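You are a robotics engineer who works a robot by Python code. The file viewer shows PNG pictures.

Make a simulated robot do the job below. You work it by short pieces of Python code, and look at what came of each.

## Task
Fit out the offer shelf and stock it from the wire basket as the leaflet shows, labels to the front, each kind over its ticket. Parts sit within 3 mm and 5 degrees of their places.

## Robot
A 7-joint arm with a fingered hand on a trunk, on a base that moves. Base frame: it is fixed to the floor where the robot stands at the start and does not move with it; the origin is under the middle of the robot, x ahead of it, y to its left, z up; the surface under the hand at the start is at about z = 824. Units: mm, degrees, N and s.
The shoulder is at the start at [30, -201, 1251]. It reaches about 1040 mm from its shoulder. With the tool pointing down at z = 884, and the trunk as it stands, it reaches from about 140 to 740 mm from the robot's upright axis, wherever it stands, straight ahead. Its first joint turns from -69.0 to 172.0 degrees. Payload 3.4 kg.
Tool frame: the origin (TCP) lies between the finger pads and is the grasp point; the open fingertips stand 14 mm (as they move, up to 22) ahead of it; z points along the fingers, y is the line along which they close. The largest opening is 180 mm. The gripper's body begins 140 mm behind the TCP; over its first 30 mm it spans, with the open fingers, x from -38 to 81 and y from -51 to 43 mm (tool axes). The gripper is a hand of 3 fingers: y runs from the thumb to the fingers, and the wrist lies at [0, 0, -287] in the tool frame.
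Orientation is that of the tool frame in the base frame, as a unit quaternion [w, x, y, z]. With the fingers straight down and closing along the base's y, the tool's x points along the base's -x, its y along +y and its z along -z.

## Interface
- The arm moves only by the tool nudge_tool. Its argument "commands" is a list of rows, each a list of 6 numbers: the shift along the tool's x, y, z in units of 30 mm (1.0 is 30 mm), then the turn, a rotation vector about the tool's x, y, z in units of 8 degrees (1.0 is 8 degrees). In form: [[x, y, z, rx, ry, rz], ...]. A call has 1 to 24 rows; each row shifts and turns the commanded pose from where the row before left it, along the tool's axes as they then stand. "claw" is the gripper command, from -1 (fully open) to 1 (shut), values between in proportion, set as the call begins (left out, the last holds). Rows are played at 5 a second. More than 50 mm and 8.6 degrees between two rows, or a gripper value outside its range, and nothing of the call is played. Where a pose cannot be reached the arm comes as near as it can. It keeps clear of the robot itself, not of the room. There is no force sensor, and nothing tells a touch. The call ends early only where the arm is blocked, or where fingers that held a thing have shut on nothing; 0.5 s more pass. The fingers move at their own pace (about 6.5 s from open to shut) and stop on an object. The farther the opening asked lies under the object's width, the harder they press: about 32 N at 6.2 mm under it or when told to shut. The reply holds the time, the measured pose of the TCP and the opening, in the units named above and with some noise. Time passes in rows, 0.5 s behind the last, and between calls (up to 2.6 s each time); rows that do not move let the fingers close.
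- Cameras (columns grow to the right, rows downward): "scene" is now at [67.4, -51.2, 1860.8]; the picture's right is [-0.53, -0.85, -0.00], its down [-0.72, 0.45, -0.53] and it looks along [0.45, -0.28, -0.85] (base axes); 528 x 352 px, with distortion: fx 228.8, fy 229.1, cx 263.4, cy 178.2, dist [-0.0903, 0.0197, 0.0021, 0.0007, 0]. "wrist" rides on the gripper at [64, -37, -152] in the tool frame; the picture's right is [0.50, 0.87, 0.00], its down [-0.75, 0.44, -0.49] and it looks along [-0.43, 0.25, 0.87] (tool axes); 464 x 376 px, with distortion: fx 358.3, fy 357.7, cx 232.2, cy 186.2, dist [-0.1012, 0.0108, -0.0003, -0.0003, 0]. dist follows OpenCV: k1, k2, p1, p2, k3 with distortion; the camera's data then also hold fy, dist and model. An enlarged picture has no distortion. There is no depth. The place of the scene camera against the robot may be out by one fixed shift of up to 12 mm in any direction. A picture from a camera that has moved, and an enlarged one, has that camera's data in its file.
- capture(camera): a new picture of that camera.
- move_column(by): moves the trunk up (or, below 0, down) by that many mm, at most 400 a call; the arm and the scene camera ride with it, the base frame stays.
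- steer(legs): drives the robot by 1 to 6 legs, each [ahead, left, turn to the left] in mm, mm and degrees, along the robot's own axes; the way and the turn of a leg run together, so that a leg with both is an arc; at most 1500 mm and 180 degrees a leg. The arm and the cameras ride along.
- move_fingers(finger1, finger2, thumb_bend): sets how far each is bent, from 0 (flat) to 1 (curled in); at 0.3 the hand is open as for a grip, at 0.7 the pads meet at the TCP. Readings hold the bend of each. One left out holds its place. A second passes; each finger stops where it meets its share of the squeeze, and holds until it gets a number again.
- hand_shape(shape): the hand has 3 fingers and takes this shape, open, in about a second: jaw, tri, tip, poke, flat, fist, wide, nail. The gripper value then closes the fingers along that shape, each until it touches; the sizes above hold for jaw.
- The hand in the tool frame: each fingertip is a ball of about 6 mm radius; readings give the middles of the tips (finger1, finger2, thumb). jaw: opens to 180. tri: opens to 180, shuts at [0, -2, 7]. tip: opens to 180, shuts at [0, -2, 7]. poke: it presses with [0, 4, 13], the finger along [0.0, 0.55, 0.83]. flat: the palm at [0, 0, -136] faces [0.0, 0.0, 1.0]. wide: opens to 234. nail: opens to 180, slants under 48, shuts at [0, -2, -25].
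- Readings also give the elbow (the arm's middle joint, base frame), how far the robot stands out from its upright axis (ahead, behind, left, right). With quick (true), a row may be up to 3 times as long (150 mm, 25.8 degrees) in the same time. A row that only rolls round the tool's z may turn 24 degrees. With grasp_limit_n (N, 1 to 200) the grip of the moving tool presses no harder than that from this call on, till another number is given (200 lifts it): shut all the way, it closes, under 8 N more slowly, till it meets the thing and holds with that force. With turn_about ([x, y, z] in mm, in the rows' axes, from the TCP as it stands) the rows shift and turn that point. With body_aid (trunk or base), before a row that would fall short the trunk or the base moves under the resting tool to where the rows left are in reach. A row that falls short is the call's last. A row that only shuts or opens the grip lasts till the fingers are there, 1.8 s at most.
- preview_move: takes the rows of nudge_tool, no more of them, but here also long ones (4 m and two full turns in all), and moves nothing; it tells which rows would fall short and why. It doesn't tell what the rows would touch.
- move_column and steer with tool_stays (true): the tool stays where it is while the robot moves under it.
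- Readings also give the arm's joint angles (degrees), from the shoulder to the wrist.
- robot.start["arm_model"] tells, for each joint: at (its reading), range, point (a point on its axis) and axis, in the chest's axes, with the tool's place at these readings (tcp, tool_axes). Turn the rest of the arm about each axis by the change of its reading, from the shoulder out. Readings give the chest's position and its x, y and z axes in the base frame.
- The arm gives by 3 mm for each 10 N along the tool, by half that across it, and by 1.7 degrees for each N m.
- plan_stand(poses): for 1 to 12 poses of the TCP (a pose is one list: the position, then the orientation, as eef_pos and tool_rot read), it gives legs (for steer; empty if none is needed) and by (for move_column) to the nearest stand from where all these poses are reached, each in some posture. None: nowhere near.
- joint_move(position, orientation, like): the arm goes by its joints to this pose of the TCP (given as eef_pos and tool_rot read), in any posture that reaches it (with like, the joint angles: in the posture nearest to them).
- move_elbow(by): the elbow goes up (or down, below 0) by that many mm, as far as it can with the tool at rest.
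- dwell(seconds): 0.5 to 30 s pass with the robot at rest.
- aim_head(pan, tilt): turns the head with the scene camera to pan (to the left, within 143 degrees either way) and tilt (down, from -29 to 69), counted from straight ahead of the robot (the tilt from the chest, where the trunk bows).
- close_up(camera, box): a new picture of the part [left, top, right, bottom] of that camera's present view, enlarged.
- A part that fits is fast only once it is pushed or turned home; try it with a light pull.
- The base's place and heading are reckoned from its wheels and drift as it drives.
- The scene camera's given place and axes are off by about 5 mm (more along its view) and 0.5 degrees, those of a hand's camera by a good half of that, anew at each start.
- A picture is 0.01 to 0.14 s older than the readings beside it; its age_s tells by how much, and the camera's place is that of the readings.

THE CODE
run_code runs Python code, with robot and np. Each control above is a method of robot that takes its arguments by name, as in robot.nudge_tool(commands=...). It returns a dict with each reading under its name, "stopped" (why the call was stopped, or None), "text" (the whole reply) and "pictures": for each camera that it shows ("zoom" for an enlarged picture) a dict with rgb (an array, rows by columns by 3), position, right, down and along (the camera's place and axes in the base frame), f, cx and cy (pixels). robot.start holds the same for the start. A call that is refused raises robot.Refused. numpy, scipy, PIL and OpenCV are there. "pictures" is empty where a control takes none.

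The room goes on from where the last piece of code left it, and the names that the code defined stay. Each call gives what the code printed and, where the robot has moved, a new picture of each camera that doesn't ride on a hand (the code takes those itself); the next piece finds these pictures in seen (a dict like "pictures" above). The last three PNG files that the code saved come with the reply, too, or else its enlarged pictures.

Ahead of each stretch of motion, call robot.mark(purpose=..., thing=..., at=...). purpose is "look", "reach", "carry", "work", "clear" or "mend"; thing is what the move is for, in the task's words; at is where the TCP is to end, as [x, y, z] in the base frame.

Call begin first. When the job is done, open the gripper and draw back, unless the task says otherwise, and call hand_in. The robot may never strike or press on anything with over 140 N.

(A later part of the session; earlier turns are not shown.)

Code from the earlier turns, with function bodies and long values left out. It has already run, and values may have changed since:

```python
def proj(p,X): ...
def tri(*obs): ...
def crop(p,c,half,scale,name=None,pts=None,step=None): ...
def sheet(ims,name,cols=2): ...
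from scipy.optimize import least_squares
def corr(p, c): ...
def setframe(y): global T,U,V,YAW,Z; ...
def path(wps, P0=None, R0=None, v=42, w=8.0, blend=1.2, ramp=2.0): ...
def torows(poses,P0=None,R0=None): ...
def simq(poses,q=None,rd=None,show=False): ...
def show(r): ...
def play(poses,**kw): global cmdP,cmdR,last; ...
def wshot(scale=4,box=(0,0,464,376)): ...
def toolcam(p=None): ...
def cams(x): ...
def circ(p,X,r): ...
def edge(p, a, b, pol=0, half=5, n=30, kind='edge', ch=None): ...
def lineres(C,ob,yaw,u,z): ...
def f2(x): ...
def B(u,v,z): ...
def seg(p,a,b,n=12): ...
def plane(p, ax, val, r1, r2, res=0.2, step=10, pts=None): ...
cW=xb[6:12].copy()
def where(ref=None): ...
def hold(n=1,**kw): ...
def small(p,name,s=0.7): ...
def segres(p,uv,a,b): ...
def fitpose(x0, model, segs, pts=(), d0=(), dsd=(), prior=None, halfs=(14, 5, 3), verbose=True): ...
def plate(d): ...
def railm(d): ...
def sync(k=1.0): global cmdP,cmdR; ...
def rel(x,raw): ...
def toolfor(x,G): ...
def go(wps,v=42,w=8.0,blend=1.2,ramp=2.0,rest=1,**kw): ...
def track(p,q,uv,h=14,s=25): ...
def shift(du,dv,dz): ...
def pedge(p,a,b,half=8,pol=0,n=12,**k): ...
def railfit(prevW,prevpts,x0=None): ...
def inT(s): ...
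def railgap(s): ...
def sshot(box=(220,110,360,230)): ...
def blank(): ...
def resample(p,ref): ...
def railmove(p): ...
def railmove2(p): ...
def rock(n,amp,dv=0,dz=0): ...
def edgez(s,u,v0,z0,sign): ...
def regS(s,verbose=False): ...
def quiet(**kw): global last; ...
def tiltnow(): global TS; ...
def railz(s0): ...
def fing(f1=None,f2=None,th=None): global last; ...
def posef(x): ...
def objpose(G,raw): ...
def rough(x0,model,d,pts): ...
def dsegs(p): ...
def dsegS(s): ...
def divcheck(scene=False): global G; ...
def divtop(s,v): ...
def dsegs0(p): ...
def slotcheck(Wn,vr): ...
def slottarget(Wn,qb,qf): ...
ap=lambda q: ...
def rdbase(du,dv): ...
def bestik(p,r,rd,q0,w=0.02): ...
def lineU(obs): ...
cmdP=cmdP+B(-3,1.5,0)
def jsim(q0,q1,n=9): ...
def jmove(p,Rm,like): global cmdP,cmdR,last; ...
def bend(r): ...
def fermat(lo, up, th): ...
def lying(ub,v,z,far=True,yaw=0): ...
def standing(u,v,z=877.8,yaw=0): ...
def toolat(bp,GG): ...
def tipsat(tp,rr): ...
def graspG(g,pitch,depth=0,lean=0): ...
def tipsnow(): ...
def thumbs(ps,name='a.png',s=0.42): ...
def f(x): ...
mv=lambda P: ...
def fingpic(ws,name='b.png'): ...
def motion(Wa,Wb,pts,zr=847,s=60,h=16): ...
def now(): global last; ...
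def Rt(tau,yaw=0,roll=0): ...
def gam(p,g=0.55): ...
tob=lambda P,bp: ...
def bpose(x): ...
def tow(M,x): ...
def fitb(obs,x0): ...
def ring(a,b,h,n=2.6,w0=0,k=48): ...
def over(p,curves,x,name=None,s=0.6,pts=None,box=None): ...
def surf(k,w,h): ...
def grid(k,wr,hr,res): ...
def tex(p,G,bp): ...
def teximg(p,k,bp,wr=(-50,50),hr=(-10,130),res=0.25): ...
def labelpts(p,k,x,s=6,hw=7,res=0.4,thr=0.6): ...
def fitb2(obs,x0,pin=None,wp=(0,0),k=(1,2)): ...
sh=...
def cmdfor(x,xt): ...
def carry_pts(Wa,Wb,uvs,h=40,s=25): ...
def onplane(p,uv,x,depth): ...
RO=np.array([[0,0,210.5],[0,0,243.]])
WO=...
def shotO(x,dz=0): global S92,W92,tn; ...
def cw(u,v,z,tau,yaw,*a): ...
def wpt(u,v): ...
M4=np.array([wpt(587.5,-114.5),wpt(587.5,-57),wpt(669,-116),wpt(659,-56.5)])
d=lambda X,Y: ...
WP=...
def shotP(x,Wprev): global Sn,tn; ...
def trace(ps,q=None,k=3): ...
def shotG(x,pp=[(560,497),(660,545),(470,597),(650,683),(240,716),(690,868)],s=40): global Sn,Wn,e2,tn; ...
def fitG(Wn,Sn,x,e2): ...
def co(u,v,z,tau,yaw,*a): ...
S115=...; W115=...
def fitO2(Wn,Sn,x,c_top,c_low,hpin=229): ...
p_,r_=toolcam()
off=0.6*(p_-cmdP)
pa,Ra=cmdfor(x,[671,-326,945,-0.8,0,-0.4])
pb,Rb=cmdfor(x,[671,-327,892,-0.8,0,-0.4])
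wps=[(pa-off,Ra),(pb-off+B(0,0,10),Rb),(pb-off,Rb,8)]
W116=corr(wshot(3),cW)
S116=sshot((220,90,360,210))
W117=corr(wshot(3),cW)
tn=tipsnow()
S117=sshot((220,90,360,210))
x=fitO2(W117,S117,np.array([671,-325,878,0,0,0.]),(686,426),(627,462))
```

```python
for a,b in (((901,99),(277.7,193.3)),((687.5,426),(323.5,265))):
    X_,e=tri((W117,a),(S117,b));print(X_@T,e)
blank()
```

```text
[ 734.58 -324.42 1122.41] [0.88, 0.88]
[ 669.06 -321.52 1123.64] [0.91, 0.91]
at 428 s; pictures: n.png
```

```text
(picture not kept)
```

```python
go([(shift(0.5,-0.7,-2.8),None)],v=2,rest=0)
robot.mark(purpose='clear',thing='bathroom cleaner',at=[float(x) for x in shift(-55,10,50)])
hold(1,claw=0.1)
W118=corr(wshot(3),cW);tn=tipsnow();print(tob(tn@T.T,bpose(x)));S118=sshot((220,90,360,210))
sheet([over(W118,WO[-2:],x,None,0.5,pts=sh),over(S118,WO[-2:],x,None,1.5,box=(150,120,580,580),pts=sh)],'a.png')
SB=sshot((100,160,300,310))
sheet([plane(SB,2,847,(420,700),(240,390),res=0.35),plane(SB,2,875,(420,700),(240,390),res=0.35),plane(SB,2,822,(420,700),(240,390),res=0.35)],'b.png',3)
wpsA=[(shift(-20,2,24),None,14),(shift(-65,25,50),None,25),(B(570,-100,1100),Rt(-15,180)),(B(550,200,985),Rt(0,180)),(B(550,252,925),Rt(0,180)),(B(550,254,900),None,18)]
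ps=path(wpsA,v=42,w=6,blend=1.5);print(len(ps));q=trace(ps)
wpsB=[cw(534,300,898,-8,180),cw(520,298,925,-20,180),cw(515,295,940,-30,180,14),cw(520,270,1010,-38,182)]
wpsC=[cw(530,50,1050,-45,184),cw(530,-250,1070,-55,184),cw(545,-440,1075,-62,184),cw(600,-533,1075,-64,183),cw(650,-537,1072,-64,183),cw(671,-537,990,-70,183)]
trace(path(wpsB+wpsC,P0=B(550,254,853),R0=Rt(0,180),v=34,w=7),q)
```

```text
t 429.3 stop None pos [ 630.4 -409.5 1113.9] err [-0.88 -2.42  5.25] rot err(tool) [0.02 0.15 0.16] width 31.2
  bend [0.72, 0.7, 0.53] tips [[-0.2, 1.8, 5.8], [-5.5, 1.2, 8.4], [0.4, -39.5, 4.5]] q [144.7, 72.2, -107.9, 98.2, -93.4, 82.2, -67.5] elbow [174.5, -559.9, 1217.3] base [0.0, -2.1, 0.2] chest [48.9, -6.8, 1119.5]
t 432.1 stop None pos [ 631.6 -408.5 1111.2] err [ 0.32 -1.42  2.55] rot err(tool) [-0.26 -0.1  -0.07] width 81.4
  bend [0.52, 0.52, 0.52] tips [[39.5, 24.0, 6.6], [-40.9, 23.6, 7.0], [0.0, -46.5, 8.5]] q [144.5, 72.1, -108.0, 98.1, -93.6, 82.3, -67.5] elbow [177.3, -559.2, 1216.7] base [0.0, -2.1, 0.2] chest [49.4, -6.9, 1119.4]
cam in tool [  62.2   -35.47 -152.78] [0. 0. 0.] [[0.4994, 0.8664, -0.0023], [-0.7547, 0.4338, -0.4921], [-0.4254, 0.2474, 0.8705]]
[[ 35.43 -40.15 254.12]
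 [-28.33 -51.2  206.4 ]
 [ -1.97  23.96 222.1 ]]
23
[ 667. -342. 1111.] [ 144.   73. -108.   98.  -93.   82.  -68.] 0.0 [ 230. -539. 1212.] [ 493. -335. 1340.]
[ 633. -331. 1141.] [ 148.   73. -106.  101.  -92.   87.  -66.] 0.0 [ 221. -541. 1217.] [ 459. -324. 1370.]
[ 595. -258. 1143.] [ 149.   66. -105.  104.  -86.   93.  -54.] 0.0 [ 248. -516. 1254.] [ 446. -252. 1388.]
[ 576. -139. 1110.] [ 143.   49. -106.   99.  -75.   93.  -38.] 0.0 [ 317. -443. 1302.] [ 482. -137. 1382.]
[ 565.  -22. 1070.] [ 136.   33. -106.   93.  -69.   90.  -28.] 0.0 [ 377. -351. 1317.] [ 509.  -22. 1352.]
[ 557.   95. 1025.] [ 130.   17. -106.   82.  -65.   87.  -24.] 0.0 [ 421. -245. 1305.] [ 531.   95. 1311.]
[551. 205. 971.] [ 123.    1. -107.   66.  -62.   86.  -24.] 0.0 [ 438. -135. 1266.] [ 548.  205. 1258.]
[550. 254. 904.] [ 117.   -6. -109.   59.  -64.   82.  -24.] 0.0 [ 442.  -85. 1225.] [ 550.  254. 1192.]
[550. 254. 900.] [ 117.   -6. -109.   59.  -64.   82.  -24.] 0.0 [ 442.  -85. 1223.] [ 550.  254. 1187.]
[547. 254. 861.] [ 114.   -6. -111.   62.  -66.   78.  -21.] 0.0 [ 446.  -85. 1208.] [ 541.  254. 1148.]
[522. 251. 925.] [ 127.   -5. -110.   79.  -74.   74.   -4.] 0.0 [ 418.  -94. 1289.] [ 437.  251. 1199.]
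[515. 235. 981.] [ 139.   -5. -110.   92.  -84.   72.    9.] 0.0 [ 375.  -97. 1355.] [ 354.  232. 1219.]
[ 520.  161. 1027.] [ 146.    5. -110.  106.  -88.   72.   11.] 0.0 [ 356. -172. 1393.] [ 336.  153. 1247.]
[ 525.   63. 1044.] [ 151.   20. -112.  120.  -92.   71.   10.] 0.0 [ 336. -273. 1401.] [ 329.   51. 1254.]
[ 528.  -35. 1057.] [ 156.   37. -116.  131.  -97.   71.    4.] 0.0 [ 297. -383. 1380.] [ 321.  -50. 1256.]
[ 528. -134. 1064.] [ 162.   58. -122.  138. -101.   72.   -9.] 0.0 [ 235. -494. 1309.] [ 310. -150. 1250.]
[ 528. -234. 1070.] [ 168.   86. -125.  140. -104.   79.  -33.] 0.0 [ 162. -569. 1163.] [ 299. -250. 1243.]
[ 530. -333. 1075.] [ 168.  109. -117.  135. -105.   83.  -60.] 0.0 [ 104. -567. 1022.] [ 292. -350. 1234.]
[ 538. -432. 1077.] [ 167.  120. -111.  125. -103.   81.  -83.] 0.0 [  71. -544.  955.] [ 290. -449. 1221.]
[ 564. -525. 1078.] [ 169.  122. -112.  110. -101.   76.  -99.] 0.0 [  70. -538.  944.] [ 309. -541. 1209.]
[ 628. -582. 1071.] [ 170.  116. -121.   95.  -98.   65. -106.] 0.0 [  92. -552.  975.] [ 370. -596. 1195.]
[ 665. -584. 1000.] [ 170.  121. -131.   93.  -96.   50. -114.] 0.0 [  84. -537.  941.] [ 396. -598. 1101.]
[ 667. -584.  992.] [ 170.  122. -132.   93.  -96.   48. -115.] 0.0 [  82. -534.  936.] [ 397. -598. 1091.]
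at 432 s; pictures: scene, a.png, b.png
```

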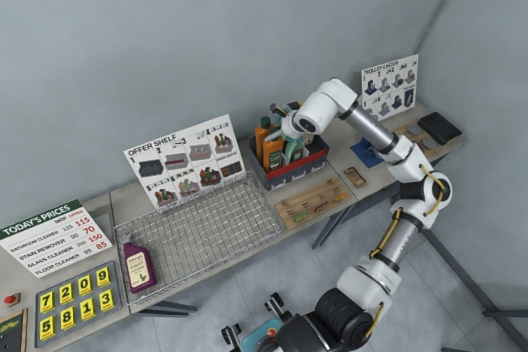

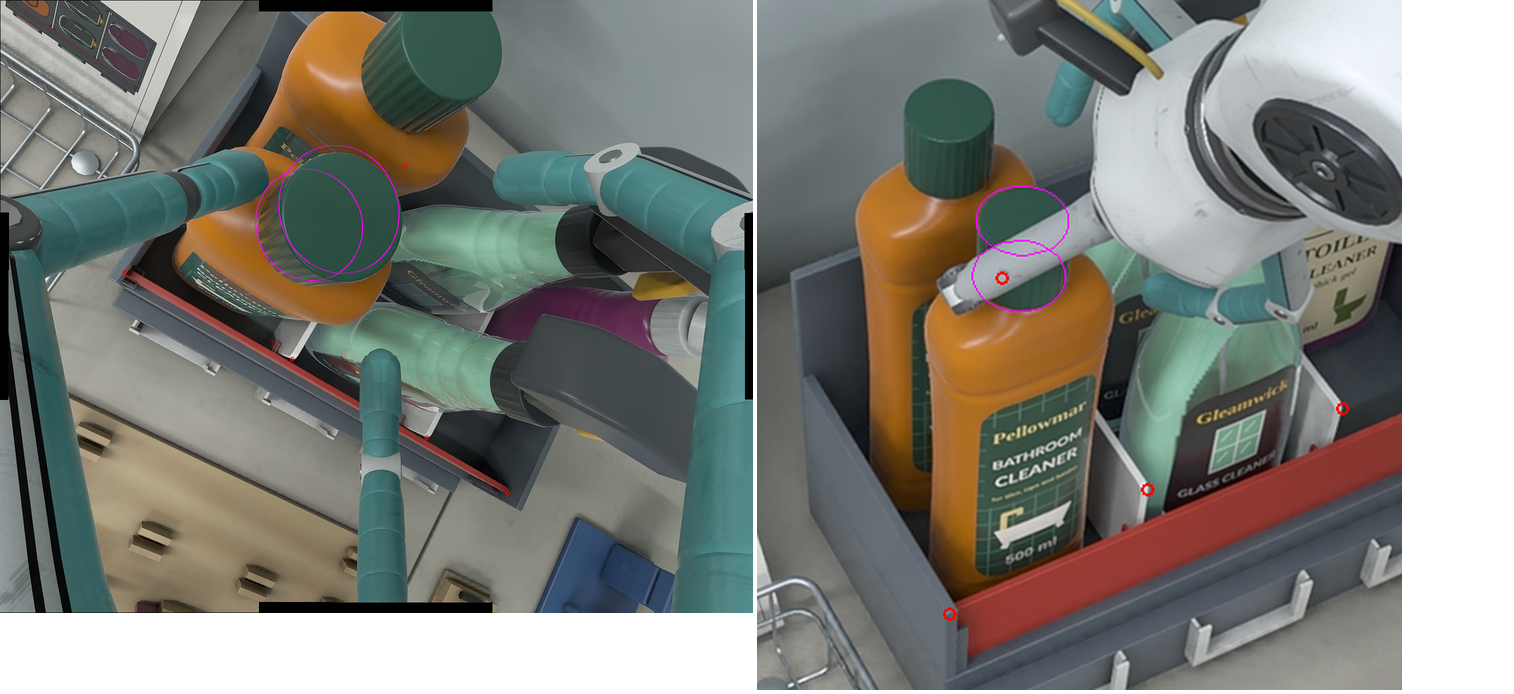

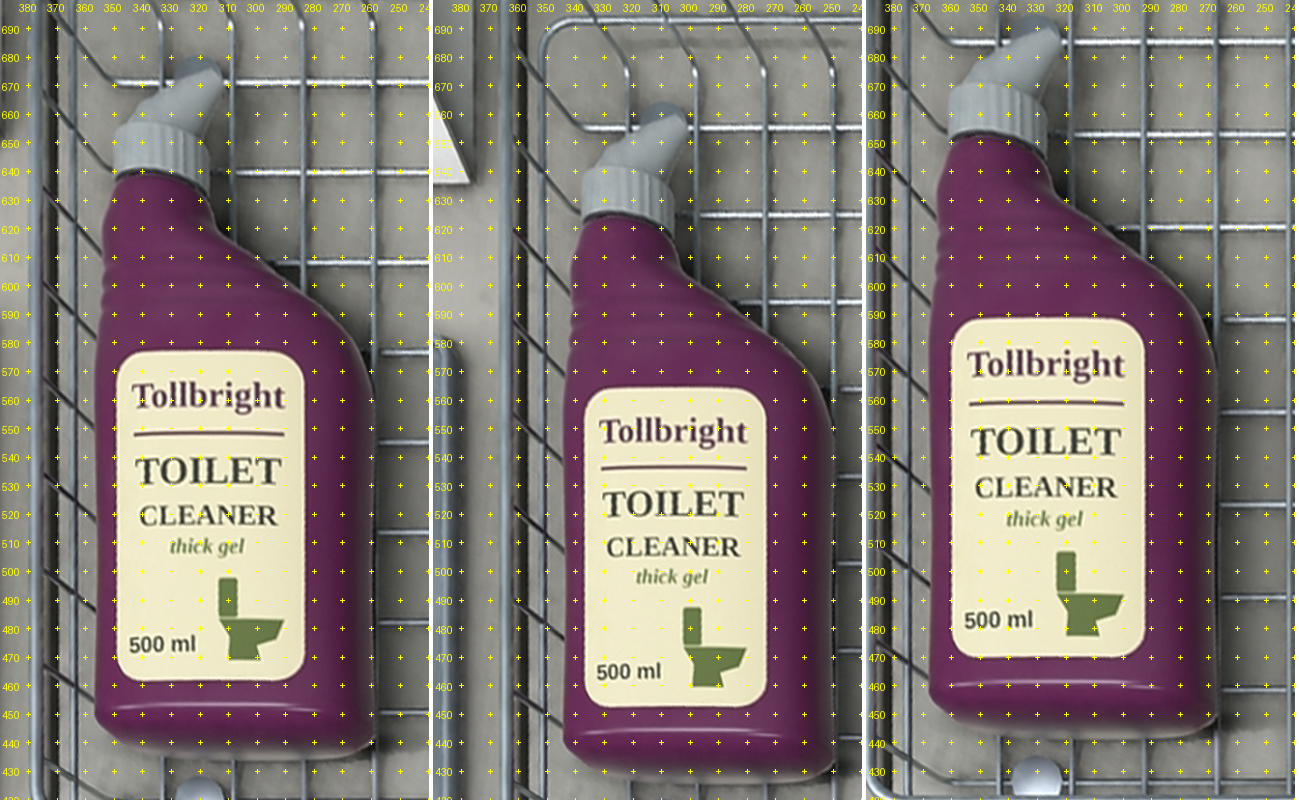

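```python
go([(shift(-3,2,4),None,4),(shift(-22,3,27),None,12),(shift(-55,12,48),None,22)],v=25,rest=0,blend=0.7,ramp=1)
robot.mark(purpose='reach',thing='toilet cleaner',at=[float(x) for x in B(553,245,852)])
go([(B(575,-100,1105),Rt(-15,180)),(B(553,195,985),Rt(0,180)),(B(553,248,925),Rt(0,180)),(B(553,250,896),None,18)],v=42,w=6,blend=1.5,rest=0,claw=0.45)
fing(0.69,0.69,0.235)
W119=corr(wshot(3),cW);tn=tipsnow();print(tn);where()
sheet([plane(W119,2,847,(440,620),(225,385),res=0.27,pts=[(a,b,6) for a,b,c in tn]),plane(W119,2,875,(440,620),(225,385),res=0.27)],'a.png')
```

```text
t 433.9 stop None pos [ 577.9 -390.6 1158.9] err [ 0.14 -0.97  2.25] rot err(tool) [-0.26  0.01 -0.06] width 81.3
  bend [0.52, 0.52, 0.52] tips [[39.5, 24.0, 6.6], [-40.9, 23.6, 7.0], [0.0, -46.5, 8.5]] q [149.4, 73.1, -103.3, 102.7, -90.9, 91.4, -64.8] elbow [161.2, -559.9, 1224.0] base [0.0, -2.1, 0.2] chest [49.1, -6.8, 1119.5]
t 438.3 stop None pos [578.3 191.7 897.4] err [ 3.06 -1.71  1.4 ] rot err(tool) [-0.01 -0.11  0.33] width 49.8
  bend [0.59, 0.59, 0.59] tips [[27.3, 15.5, 6.3], [-26.8, 15.0, 6.2], [0.0, -30.9, 6.6]] q [116.8, -5.8, -109.4, 59.6, -63.8, 81.9, -23.6] elbow [431.2, -131.5, 1224.2] base [0.0, -2.1, 0.2] chest [50.8, -1.2, 1119.3]
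t 440.4 stop None pos [577.5 191.2 897.5] err [ 2.26 -2.21  1.5 ] rot err(tool) [ 0.11 -0.12  0.33] width 95.9
  bend [0.69, 0.69, 0.23] tips [[7.9, 3.8, 6.8], [-8.2, 4.8, 6.9], [0.3, -106.2, 2.8]] q [116.9, -5.5, -109.4, 59.9, -63.8, 81.8, -23.5] elbow [430.3, -134.2, 1225.3] base [0.0, -2.1, 0.2] chest [50.7, -1.3, 1119.3]
cam in tool [  64.12  -36.41 -151.07] [0. 0. 0.] [[0.4998, 0.8662, -0.0007], [-0.7535, 0.4343, -0.4937], [-0.4273, 0.2472, 0.8697]]
[[563.18 243.34 889.91]
 [547.07 242.44 889.87]
 [556.26 353.38 893.95]]
TCP uvz [555.33 247.19 896.74] minus cmd [ 2.33 -2.81  0.74] rot vs ref [ 0.01 -0.21  0.35]
at 440 s; pictures: scene, a.png
```

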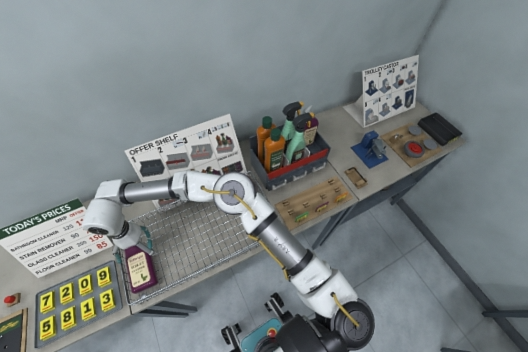

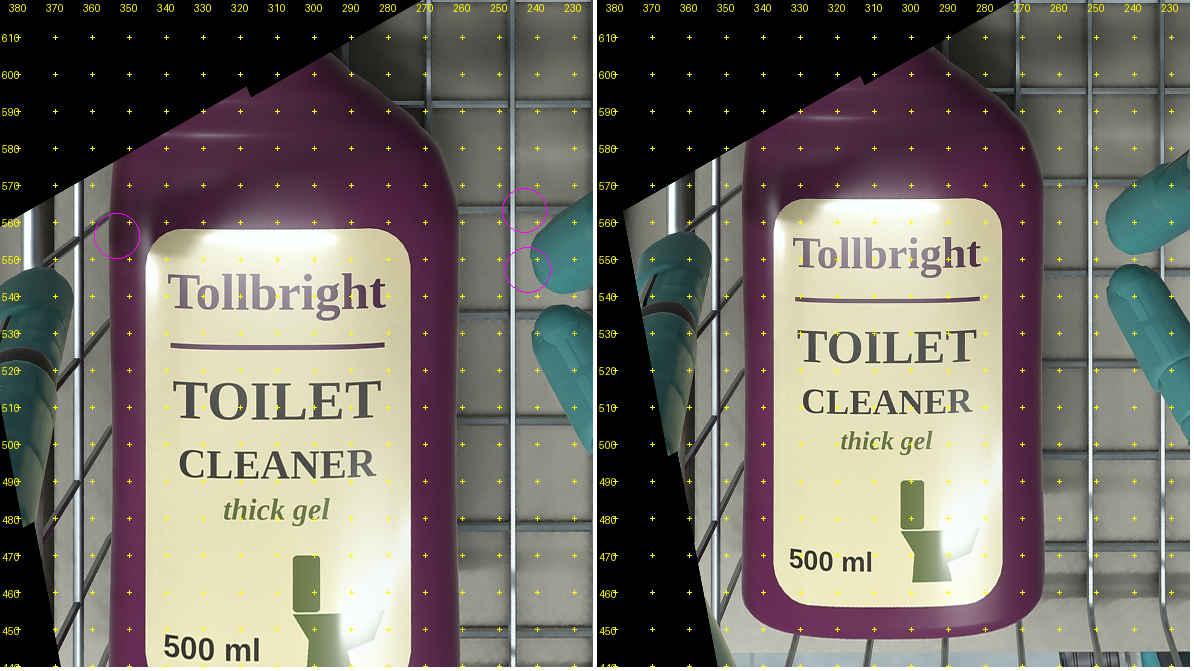

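```python
P0=cmdP.copy()
robot.mark(purpose='work',thing='toilet cleaner',at=[float(x) for x in P0+B(-14,-13.5,-25.5)])
go([(P0+B(-14,-1.2,-17),None,9),(P0+B(-14,-1.2,-25.5),None,4),(P0+B(-14,-13.5,-25.8),None,4)],rest=1,blend=0.4,ramp=1)
W120=corr(wshot(3),cW);tn=tipsnow();print(tn);where()
sheet([plane(W120,2,847,(440,620),(225,385),res=0.27,pts=[(a,b,6) for a,b,c in tn])],'a.png',1)
```

```text
t 443.0 stop None pos [560.9 179.4 870.5] err [ 0.94 -1.98  0.3 ] rot err(tool) [ 0.11 -0.12  0.45] width 94.5
  bend [0.69, 0.69, 0.21] tips [[7.9, 3.8, 6.8], [-8.2, 4.8, 6.9], [-0.3, -104.7, 4.1]] q [115.8, -2.8, -110.1, 66.7, -65.8, 78.4, -19.9] elbow [434.8, -148.4, 1218.7] base [0.0, -2.1, 0.2] chest [50.7, -1.3, 1119.2]
cam in tool [  62.11  -34.92 -150.37] [0. 0. 0.] [[0.5003, 0.8659, 0.0007], [-0.7529, 0.4354, -0.4936], [-0.4277, 0.2464, 0.8696]]
[[545.73 228.61 862.19]
 [529.62 227.73 862.16]
 [538.36 337.17 865.08]]
TCP uvz [537.89 232.46 869.03] minus cmd [-1.11 -4.04 -1.17] rot vs ref [ 0.08 -0.25  0.43]
at 443 s; pictures: scene, a.png
```

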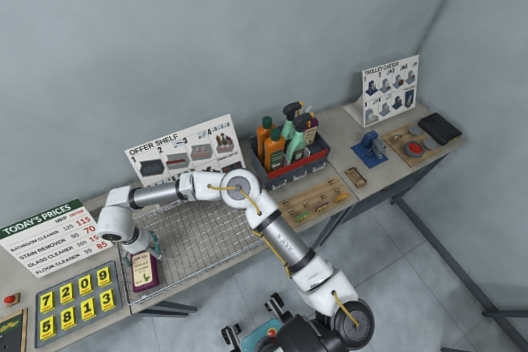

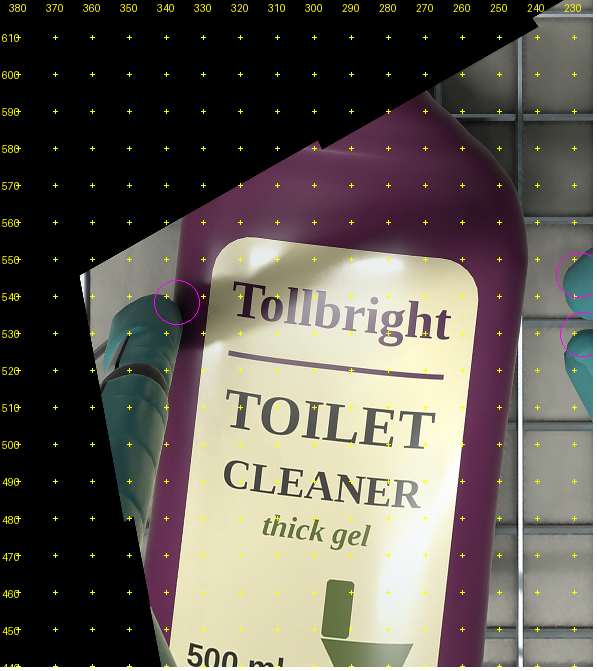

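```python
x=np.array([441,301,847,0,90,-6.3])
for s in (8,4):
    lp=labelpts(W120,'P',x,s=s,thr=0.7)
    o=least_squares(lambda y:(proj(W120,tow(lp[1],[y[0],y[1],847,0,90,y[2]]))-lp[2]).ravel(),x[[0,1,5]],loss='soft_l1');x[[0,1,5]]=o.x;print(x,len(lp[1]),np.abs(o.fun).max())
p_,r_=toolcam();off=p_-cmdP
pg=tow(np.array([[-5.5,-50.5,111]]),x)[0]-off;Rg=Rt(0,180+x[5]);print(pg@T)
robot.mark(purpose='reach',thing='toilet cleaner',at=[float(a) for a in pg])
pm=pg.copy();pm[2]=cmdP[2]+1
if len(lp[1])>6 and np.abs(o.fun).max()<6:
    go([(pm+B(-4,1,0),Rg,5),(pg,Rg,6)],w=2.5,rest=0,blend=0.6,ramp=1.5)
    print(tob(tipsnow()@T.T,bpose(x)))
    hold(1,claw=1)
    last=robot.dwell(seconds=0.5);print(last['time_s'],last['width'],last['bend'],last['fingertips'])
W121=corr(wshot(3),cW);tn=tipsnow();print(tn);where()
sheet([plane(W121,2,847,(440,620),(215,375),res=0.27,pts=[(a,b,6) for a,b,c in tn])],'a.png',1)
```

```text
[437.93 302.51 847.     0.    90.    -6.73] 12 3.8090973756971493
[437.93 302.41 847.     0.    90.    -6.7 ] 12 3.3246607092745535
[543.39 243.34 853.67]
t 445.0 stop None pos [566.6 184.6 854.4] err [ 1.59 -3.15  0.73] rot err(tool) [-0.11  0.01  0.3 ] width 96.7
  bend [0.69, 0.69, 0.2] tips [[7.9, 3.8, 6.8], [-8.2, 4.8, 6.9], [-0.7, -107.1, 2.7]] q [114.4, -4.2, -111.3, 64.4, -66.0, 77.5, -14.2] elbow [435.8, -145.1, 1206.6] base [0.0, -2.1, 0.2] chest [50.8, -1.3, 1119.3]
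[[  0.88 -54.13 120.55]
 [  0.94 -55.07 104.44]
 [ -3.06  56.81 112.4 ]]
t 446.0 stop None pos [566.8 185.1 854.7] err [ 1.79 -2.65  1.03] rot err(tool) [ 0.23 -0.02  0.3 ] width 86.8
  bend [0.71, 0.7, 0.31] tips [[1.8, 3.3, 5.8], [-3.9, 3.7, 5.9], [0.0, -92.6, 6.9]] q [114.4, -4.0, -111.2, 64.7, -66.0, 77.2, -14.1] elbow [436.5, -143.0, 1210.4] base [0.0, -2.1, 0.2] chest [50.8, -1.1, 1119.3]
446.5 86.3 [0.71, 0.7, 0.32] [[1.8, 3.3, 5.8], [-3.9, 3.7, 5.9], [0.0, -92.6, 6.9]]
cam in tool [  62.63  -36.31 -150.73] [0. 0. 0.] [[0.4996, 0.8662, -0.0018], [-0.7542, 0.4339, -0.4928], [-0.4261, 0.2476, 0.8702]]
[[547.19 237.7  848.  ]
 [541.49 238.   847.91]
 [557.14 333.1  847.26]]
TCP uvz [545.81 241.17 853.82] minus cmd [ 2.42 -2.17  0.15] rot vs ref [ 0.22 -0.05  0.33]
at 447 s; pictures: scene, a.png
```

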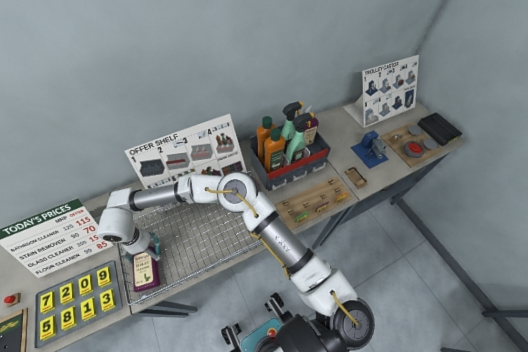

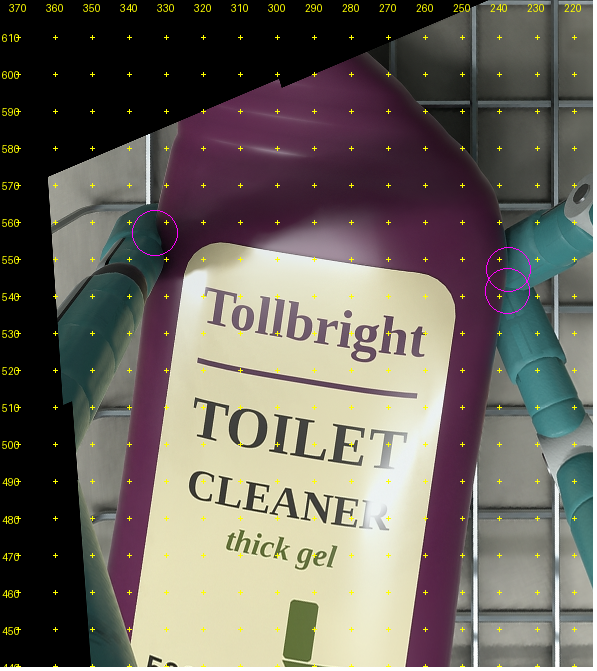

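```python
robot.mark(purpose='carry',thing='toilet cleaner',at=[float(a) for a in B(667,-583,992)])
wpsB=[cw(536,285,898,-8,174),cw(522,282,927,-20,176),cw(520,276,944,-30,178,14),cw(522,245,1012,-38,181)]
wpsC=[cw(535,50,1050,-45,184),cw(540,-250,1070,-55,184),cw(548,-445,1075,-63,184),cw(595,-534,1075,-66,183),cw(648,-536,1072,-66,183)]
psB=path(wpsB,v=22,w=4.5);psC=path(wpsC,P0=psB[-1][0],R0=psB[-1][1],v=42,w=6,blend=1.5,ramp=2.5);print(len(psB),len(psC),simq(psB+psC))
t=robot.preview_move(commands=torows((psB+psC)[1::2]))['text'];print(t)
if t.startswith('every'):
    play(psB)
    W122=corr(wshot(2),cW);small(gam(W122,0.8),'b.png',0.7)
    if 80<last['width']<90 and not last['stopped']:
        play(psC)
        W123=corr(wshot(3),cW);tn=tipsnow();print(tn);where();S123=sshot((240,80,380,200))
        small(gam(W123,0.8),'a.png',0.6);small(S123,'c.png',1.0)
```

```text
13 23 (array([ 170.  ,  114.9 , -122.74,   92.79,  -96.49,   61.16, -107.91]), np.float64(0.0), 0)
every row is in reach
fingertips at the last pose, as now bent (base frame): [[588.0, -651.0, 1078.0], [586.0, -651.0, 1072.0], [593.0, -554.0, 1075.0]]
t 449.5 stop None pos [ 536.7  140.9 1018.3] err [ 0.99 -4.16  0.78] rot err(tool) [-0.17 -0.26  0.29] width 85.2
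  bend [0.71, 0.7, 0.32] tips [[1.8, 3.3, 5.8], [-4.0, 5.7, 6.9], [0.4, -91.1, 8.5]] q [144.7, 0.0, -109.5, 99.0, -84.2, 72.6, 10.4] elbow [340.8, -171.8, 1388.6] base [0.0, -2.1, 0.2] chest [49.8, 0.1, 1120.9]
cam in tool [  63.9   -35.64 -152.84] [0. 0. 0.] [[0.5021, 0.8649, 0.0024], [-0.7521, 0.4381, -0.4924], [-0.4269, 0.2453, 0.8705]]
t 454.7 stop None pos [ 581.3 -648.4 1076.9] err [-1.18 -3.61  2.05] rot err(tool) [-0.29 -0.43 -0.2 ] width 85.3
  bend [0.71, 0.7, 0.32] tips [[1.3, 4.1, 6.2], [-5.3, 5.3, 7.3], [0.4, -91.1, 8.5]] q [147.6, 109.8, -110.4, 94.8, -90.2, 52.6, -104.4] elbow [4.6, -575.0, 1034.2] base [0.0, -2.1, 0.2] chest [48.2, -8.8, 1121.5]
cam in tool [  61.99  -38.15 -152.51] [0. 0. 0.] [[0.4993, 0.8664, -0.0027], [-0.7542, 0.433, -0.4938], [-0.4266, 0.2486, 0.8696]]
[[ 648.08 -590.23 1073.86]
 [ 646.4  -591.55 1067.4 ]
 [ 645.46 -495.07 1071.52]]
TCP uvz [ 641.71 -586.41 1075.22] minus cmd [-2.36 -3.14  0.37] rot vs ref [-0.49 -0.47 -0.15]
at 455 s; pictures: scene, b.png, a.png, c.png
```

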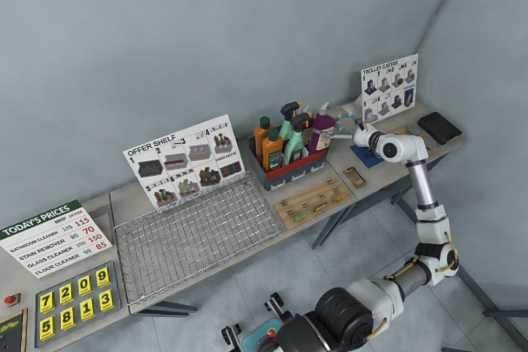

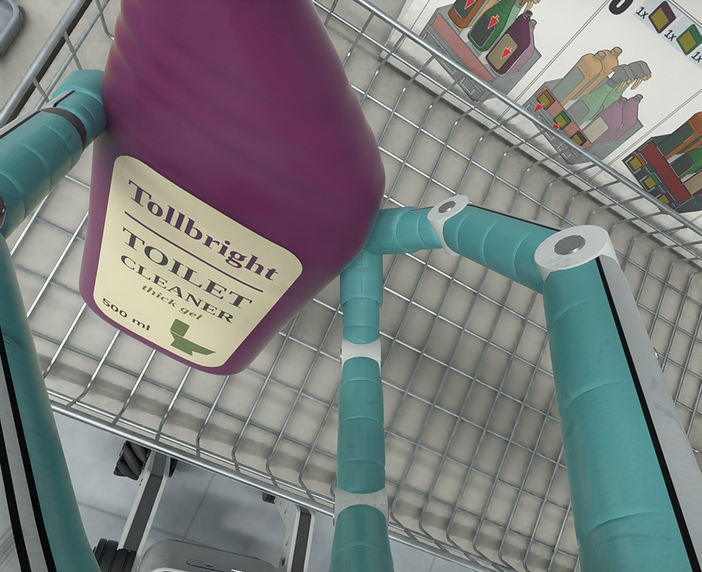

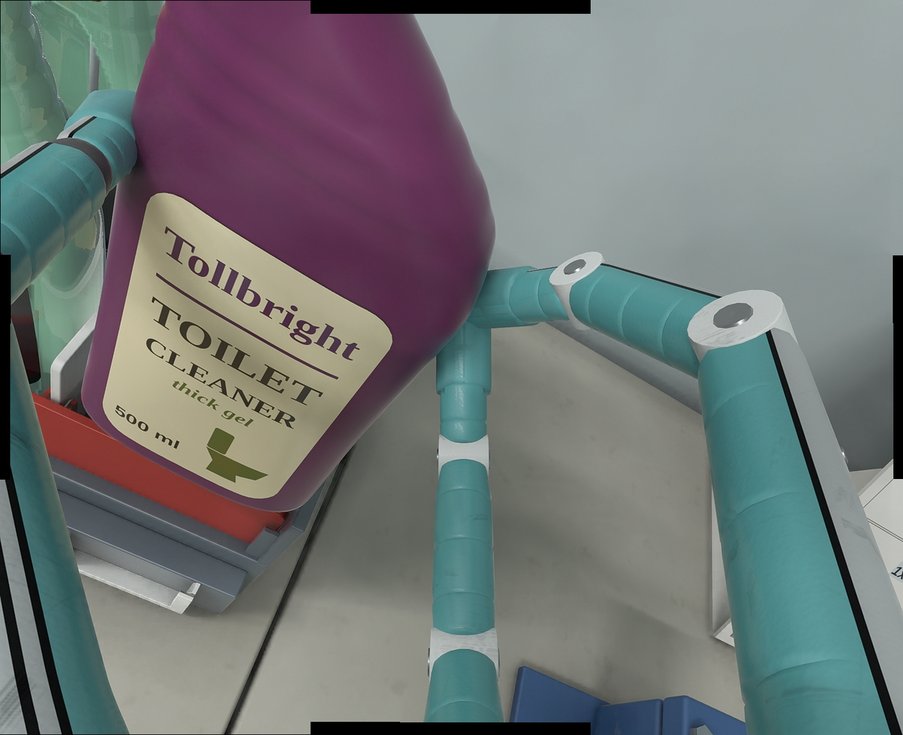

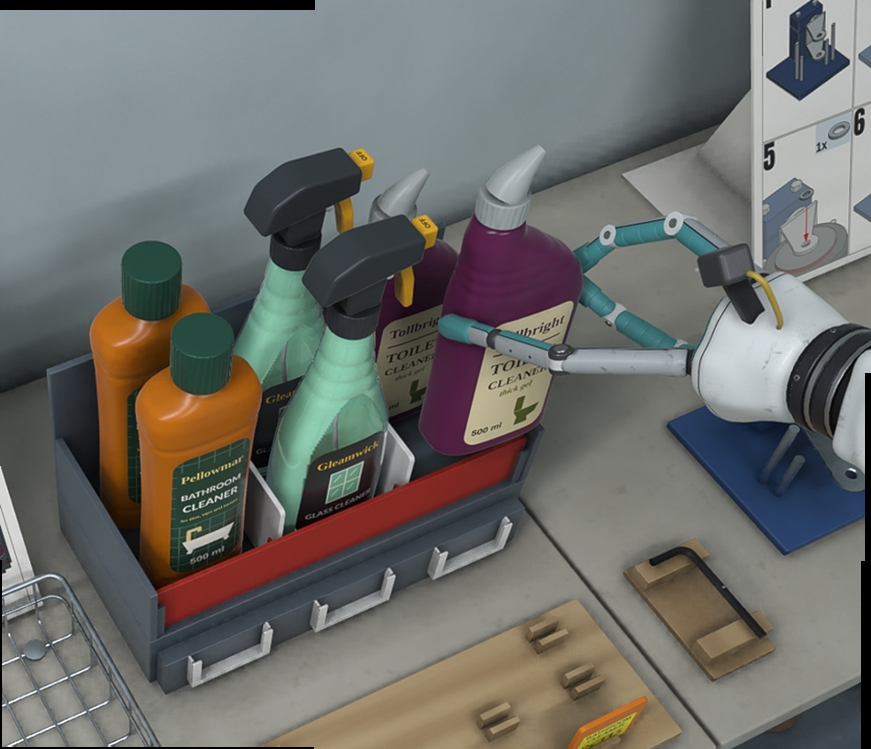

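```python
x=fitb2([((W123,M4,[d(157,274),d(337,378),d(117,410),d(268,474)]),1)],[640,-540,960,0,3,0])
for it in range(2): x=fitb2([(labelpts(W123,'P',x,s=4),1)],x)
print(tob(tn@T.T,bpose(x)))
sheet([over(W123,WP[:4],x,None,0.5,pts=sh),over(S123,WP[:4],x,None,1.5,box=(250,130,680,560),pts=sh)],'a.png')
```

```text
pose [ 639.1 -540.6  955.1    0.6    4.1   -2.3] res [ 0.4  0.6 -0.6 -0.6 -1.  -1.2  1.6  1.1]
pose [ 638.6 -540.2  956.3    0.8    3.9   -2.3] res [ 0.4 -0.4 -0.8  0.4  0.2 -0.2  0.1 -0.1  0.1  1.  -0.  -0.3 -0.1 -0.1 -0.  -0.3  0.   0.3 -0.2 -0.2 -0.   0.3  0.2 -0.2]
pose [ 638.6 -540.2  956.2    0.8    4.    -2.4] res [ 0.3 -0.4 -0.4  0.9  0.1 -0.3  0.1 -0.2 -0.3  0.4  0.2 -0.3  0.1 -0.1  0.2 -0.2 -0.1  0.3  0.1 -0.  -0.2  0.2 -0.  -0.2]
[[  3.32 -47.89 118.83]
 [  2.16 -49.37 112.3 ]
 [ -2.96  47.04 114.67]]
at 455 s; pictures: a.png
```

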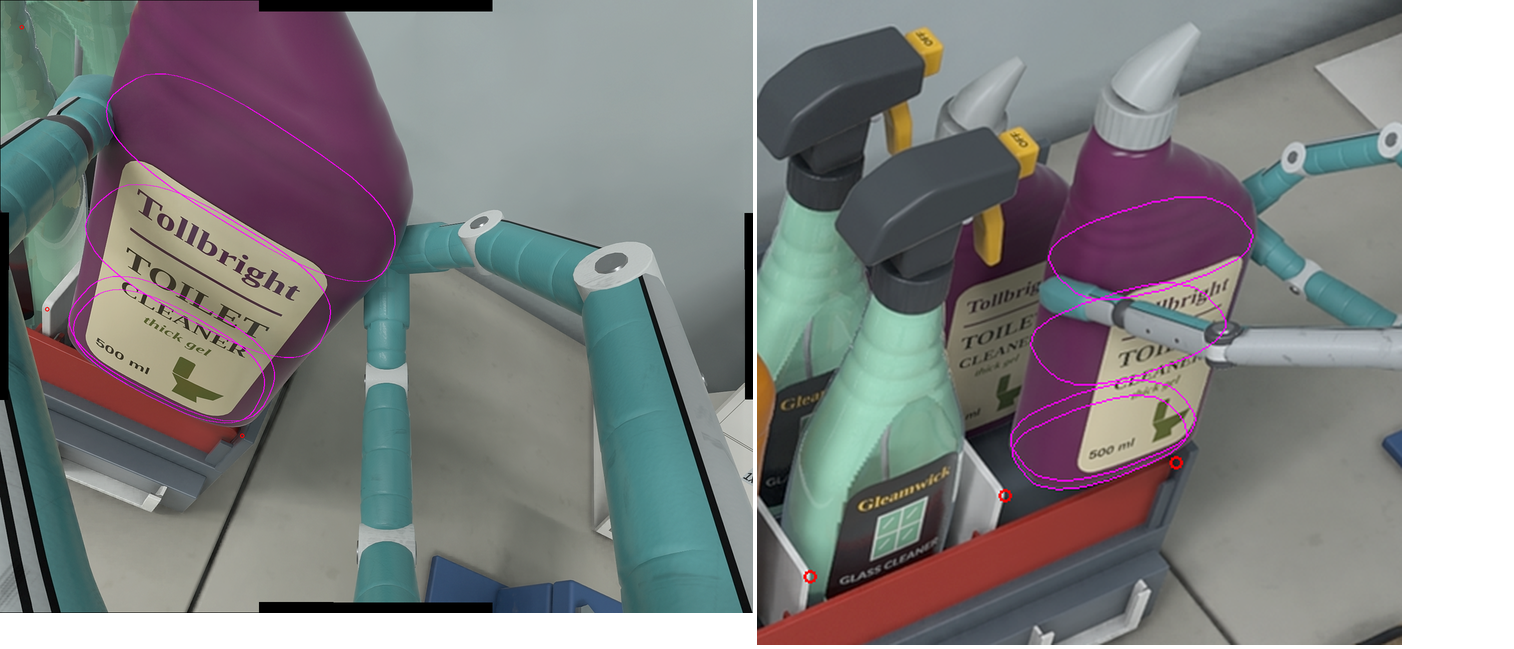

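```python
off=B(-1.3,-2.8,1.5)
pa,Ra=cmdfor(x,[671.5,-536.7,950,0,-0.8,0]);pb,Rb=cmdfor(x,[672.5,-536.7,893,0,-0.8,0])
wps=[(pa-off,Ra,10),(pb-off+B(0,0,10),Rb),(pb-off,Rb,8)];ps=path(wps,v=13,w=2,blend=0.9)
t=robot.preview_move(commands=torows(ps+[(pb-off+B(0,0,-15),Rb)]))['text'];print(t)
if t.startswith('every'):
    play(ps+[ps[-1]])
    x,W124=shotP(x,W123)
    sheet([over(W124,WP[:4],x,None,0.5,pts=sh),over(Sn,WP[:4],x,None,1.5,box=(370,70,800,500),pts=sh)],'a.png')
```

```text
every row is in reach
fingertips at the last pose, as now bent (base frame): [[613.0, -649.0, 999.0], [612.0, -650.0, 993.0], [616.0, -554.0, 994.0]]
t 457.9 stop None pos [ 607.7 -644.3 1013.8] err [ 0.05 -2.06  2.68] rot err(tool) [-0.27 -0.1  -0.09] width 85.3
  bend [0.71, 0.7, 0.32] tips [[1.3, 4.1, 6.2], [-5.7, 4.3, 6.4], [0.4, -91.1, 8.5]] q [143.3, 111.5, -120.8, 93.8, -82.4, 34.5, -115.2] elbow [-4.3, -567.7, 1027.0] base [0.0, -2.1, 0.2] chest [48.2, -8.7, 1121.6]
cam in tool [  62.31  -35.8  -152.84] [0. 0. 0.] [[0.4993, 0.8665, 0.0008], [-0.7541, 0.435, -0.4919], [-0.4265, 0.2451, 0.8707]]
TCP uvz [ 667.78 -581.48 1012.42] minus cmd [-1.08 -3.27  1.3 ] rot vs ref [-0.24 -0.14 -0.05]
pose [ 670.5 -537.5  892.7   -0.2    0.3   -0.2] res [-0.  -0.6 -0.5  0.6  0.2 -0.4  0.6  0.2 -0.3  0.4  0.2 -0.   0.3  0.1  0.3 -0.2 -0.5  0.2 -0.1 -0.4 -0.1  0.1]
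pose [ 670.5 -537.6  892.6   -0.2    0.4   -0.3] res [ 0.2 -0.5 -0.5  0.9  0.1 -0.4  0.1 -0.2 -0.2  0.3  0.2 -0.2  0.1 -0.   0.3 -0.1 -0.   0.3 -0.1  0.3 -0.1 -0.3]
pose [ 670.3 -537.6  893.2   -0.2    0.2   -0.2] res [ 0.2 -0.7 -0.9  0.5  0.2 -0.2  0.3 -0.1  0.3  1.   0.  -0.3  0.  -0.1  0.2 -0.3 -0.5  0.4  0.3  0.6 -0.3 -0.7]
[[  3.78 -47.82 118.39]
 [  1.65 -48.39 111.74]
 [ -2.48  47.11 114.16]]
at 458 s; pictures: scene, a.png
```

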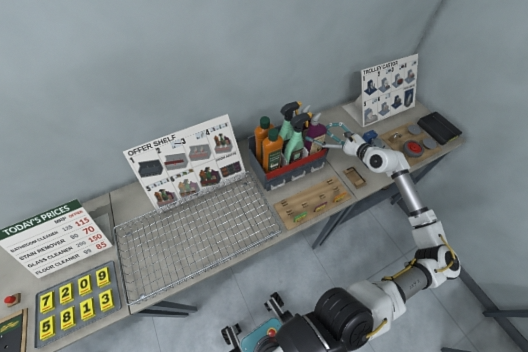

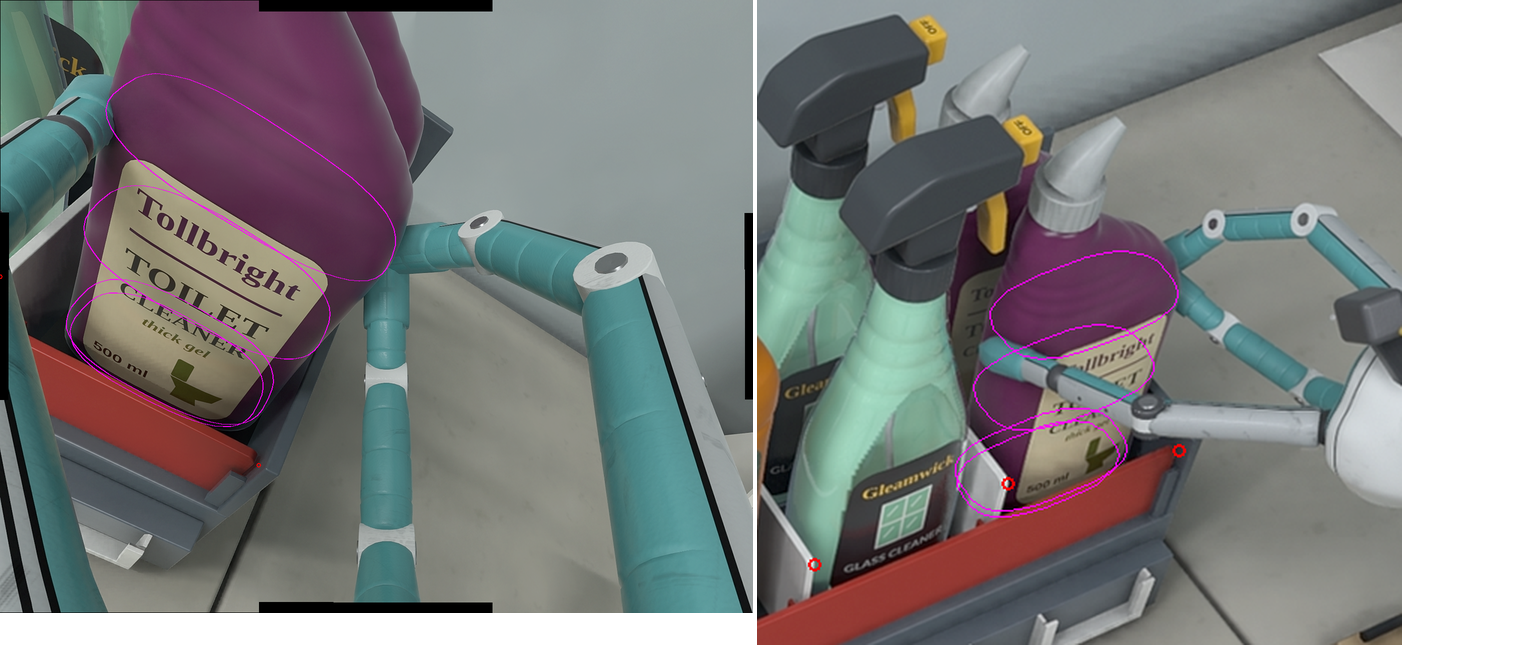

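```python
go([(shift(0.5,0,-13.5),None)],v=4,rest=1)
x,W125=shotP(x,W124)
if x[2]<883:
    robot.mark(purpose='clear',thing='toilet cleaner',at=[float(a) for a in shift(-80,2,30)])
    fing(bend(32),bend(32),0.27)
    x,W126=shotP(x,W125)
    sheet([over(W126,WP[:4],x,None,0.5,pts=sh),over(Sn,WP[:1],x,None,1.5,box=(370,70,800,500),pts=sh)],'a.png')
ST=sshot((250,150,370,250));small(ST,'b.png',1.4)
```

```text
t 459.4 stop None pos [ 607.2 -645.7 1002.4] err [-0.95 -3.41  4.78] rot err(tool) [-0.27 -0.01 -0.09] width 85.3
  bend [0.71, 0.7, 0.32] tips [[1.9, 4.1, 5.7], [-3.6, 5.0, 7.0], [0.4, -91.1, 8.5]] q [144.3, 112.2, -122.8, 93.7, -82.0, 33.3, -116.4] elbow [-5.0, -568.9, 1019.9] base [0.0, -2.1, 0.2] chest [49.1, -7.9, 1119.9]
cam in tool [  62.05  -37.54 -151.95] [0. 0. 0.] [[0.4989, 0.8667, -0.0004], [-0.7548, 0.4341, -0.4919], [-0.426, 0.2457, 0.8707]]
TCP uvz [ 668.08 -581.27 1000.5 ] minus cmd [-1.29 -3.05  2.88] rot vs ref [-0.3  -0.   -0.02]
pose [ 670.5 -537.4  880.9   -0.2    0.4   -0.3] res [ 0.3 -0.4 -0.5  0.9  0.1 -0.3  0.  -0.1 -0.2  0.3  0.1 -0.1  0.1 -0.2  0.3 -0.3 -0.1  0.2 -0.1  0.1]
pose [ 670.5 -537.4  880.8   -0.2    0.5   -0.3] res [ 0.2 -0.4 -0.5  0.8  0.1 -0.2  0.1 -0.1 -0.2  0.3  0.1 -0.2  0.1 -0.1  0.3 -0.2 -0.1  0.2 -0.2  0.1]
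pose [ 670.5 -537.3  881.2   -0.1    0.3   -0.2] res [ 0.2 -0.5 -0.8  0.7  0.2 -0.1  0.3 -0.1  0.3  1.  -0.  -0.4 -0.1 -0.3  0.2 -0.5 -0.6  0.2  0.2  0.2]
[[  3.42 -47.82 119.17]
 [  2.9  -48.93 113.57]
 [ -2.43  47.12 114.15]]
t 461.3 stop None pos [ 607.2 -645.5 1001.3] err [-0.95 -3.21  3.68] rot err(tool) [-0.18 -0.01 -0.03] width 106.0
  bend [0.58, 0.58, 0.27] tips [[29.3, 17.1, 6.6], [-28.5, 17.2, 7.7], [0.0, -101.4, 6.0]] q [144.3, 112.2, -123.1, 93.5, -81.6, 33.2, -116.9] elbow [-7.2, -566.0, 1018.6] base [0.0, -2.1, 0.2] chest [48.1, -7.0, 1120.3]
cam in tool [  61.85  -37.34 -152.89] [0. 0. 0.] [[0.5, 0.866, 0.0003], [-0.7531, 0.4351, -0.4935], [-0.4276, 0.2466, 0.8697]]
TCP uvz [ 666.91 -581.51  999.33] minus cmd [-2.45 -3.29  1.71] rot vs ref [-0.22 -0.13 -0.03]
pose [ 669.5 -535.3  880.1    0.3    0.    -1.1] res [ 0.1 -0.5 -0.3  0.7  0.2 -0.1 -0.  -0.1 -0.2  0.5 -0.1 -0.5  0.2 -0.   0.2 -0.2  0.1  0.1 -0.2  0.1]
pose [ 669.5 -535.3  880.     0.3    0.1   -1.2] res [ 0.2 -0.4 -0.5  0.8  0.1 -0.2  0.1 -0.2 -0.2  0.3  0.2 -0.2  0.1 -0.1  0.3 -0.2 -0.1  0.2 -0.2  0.1]
pose [ 669.4 -535.1  880.6    0.4   -0.1   -1.1] res [ 0.3 -0.5 -0.9  0.7  0.2 -0.1  0.3 -0.1  0.3  1.  -0.  -0.4 -0.  -0.3  0.3 -0.5 -0.6  0.2  0.1  0.3]
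[[ 16.38 -60.07 144.96]
 [ -2.1  -64.01  90.32]
 [ -5.94  55.71 113.38]]
at 461 s; pictures: scene, a.png, b.png
```

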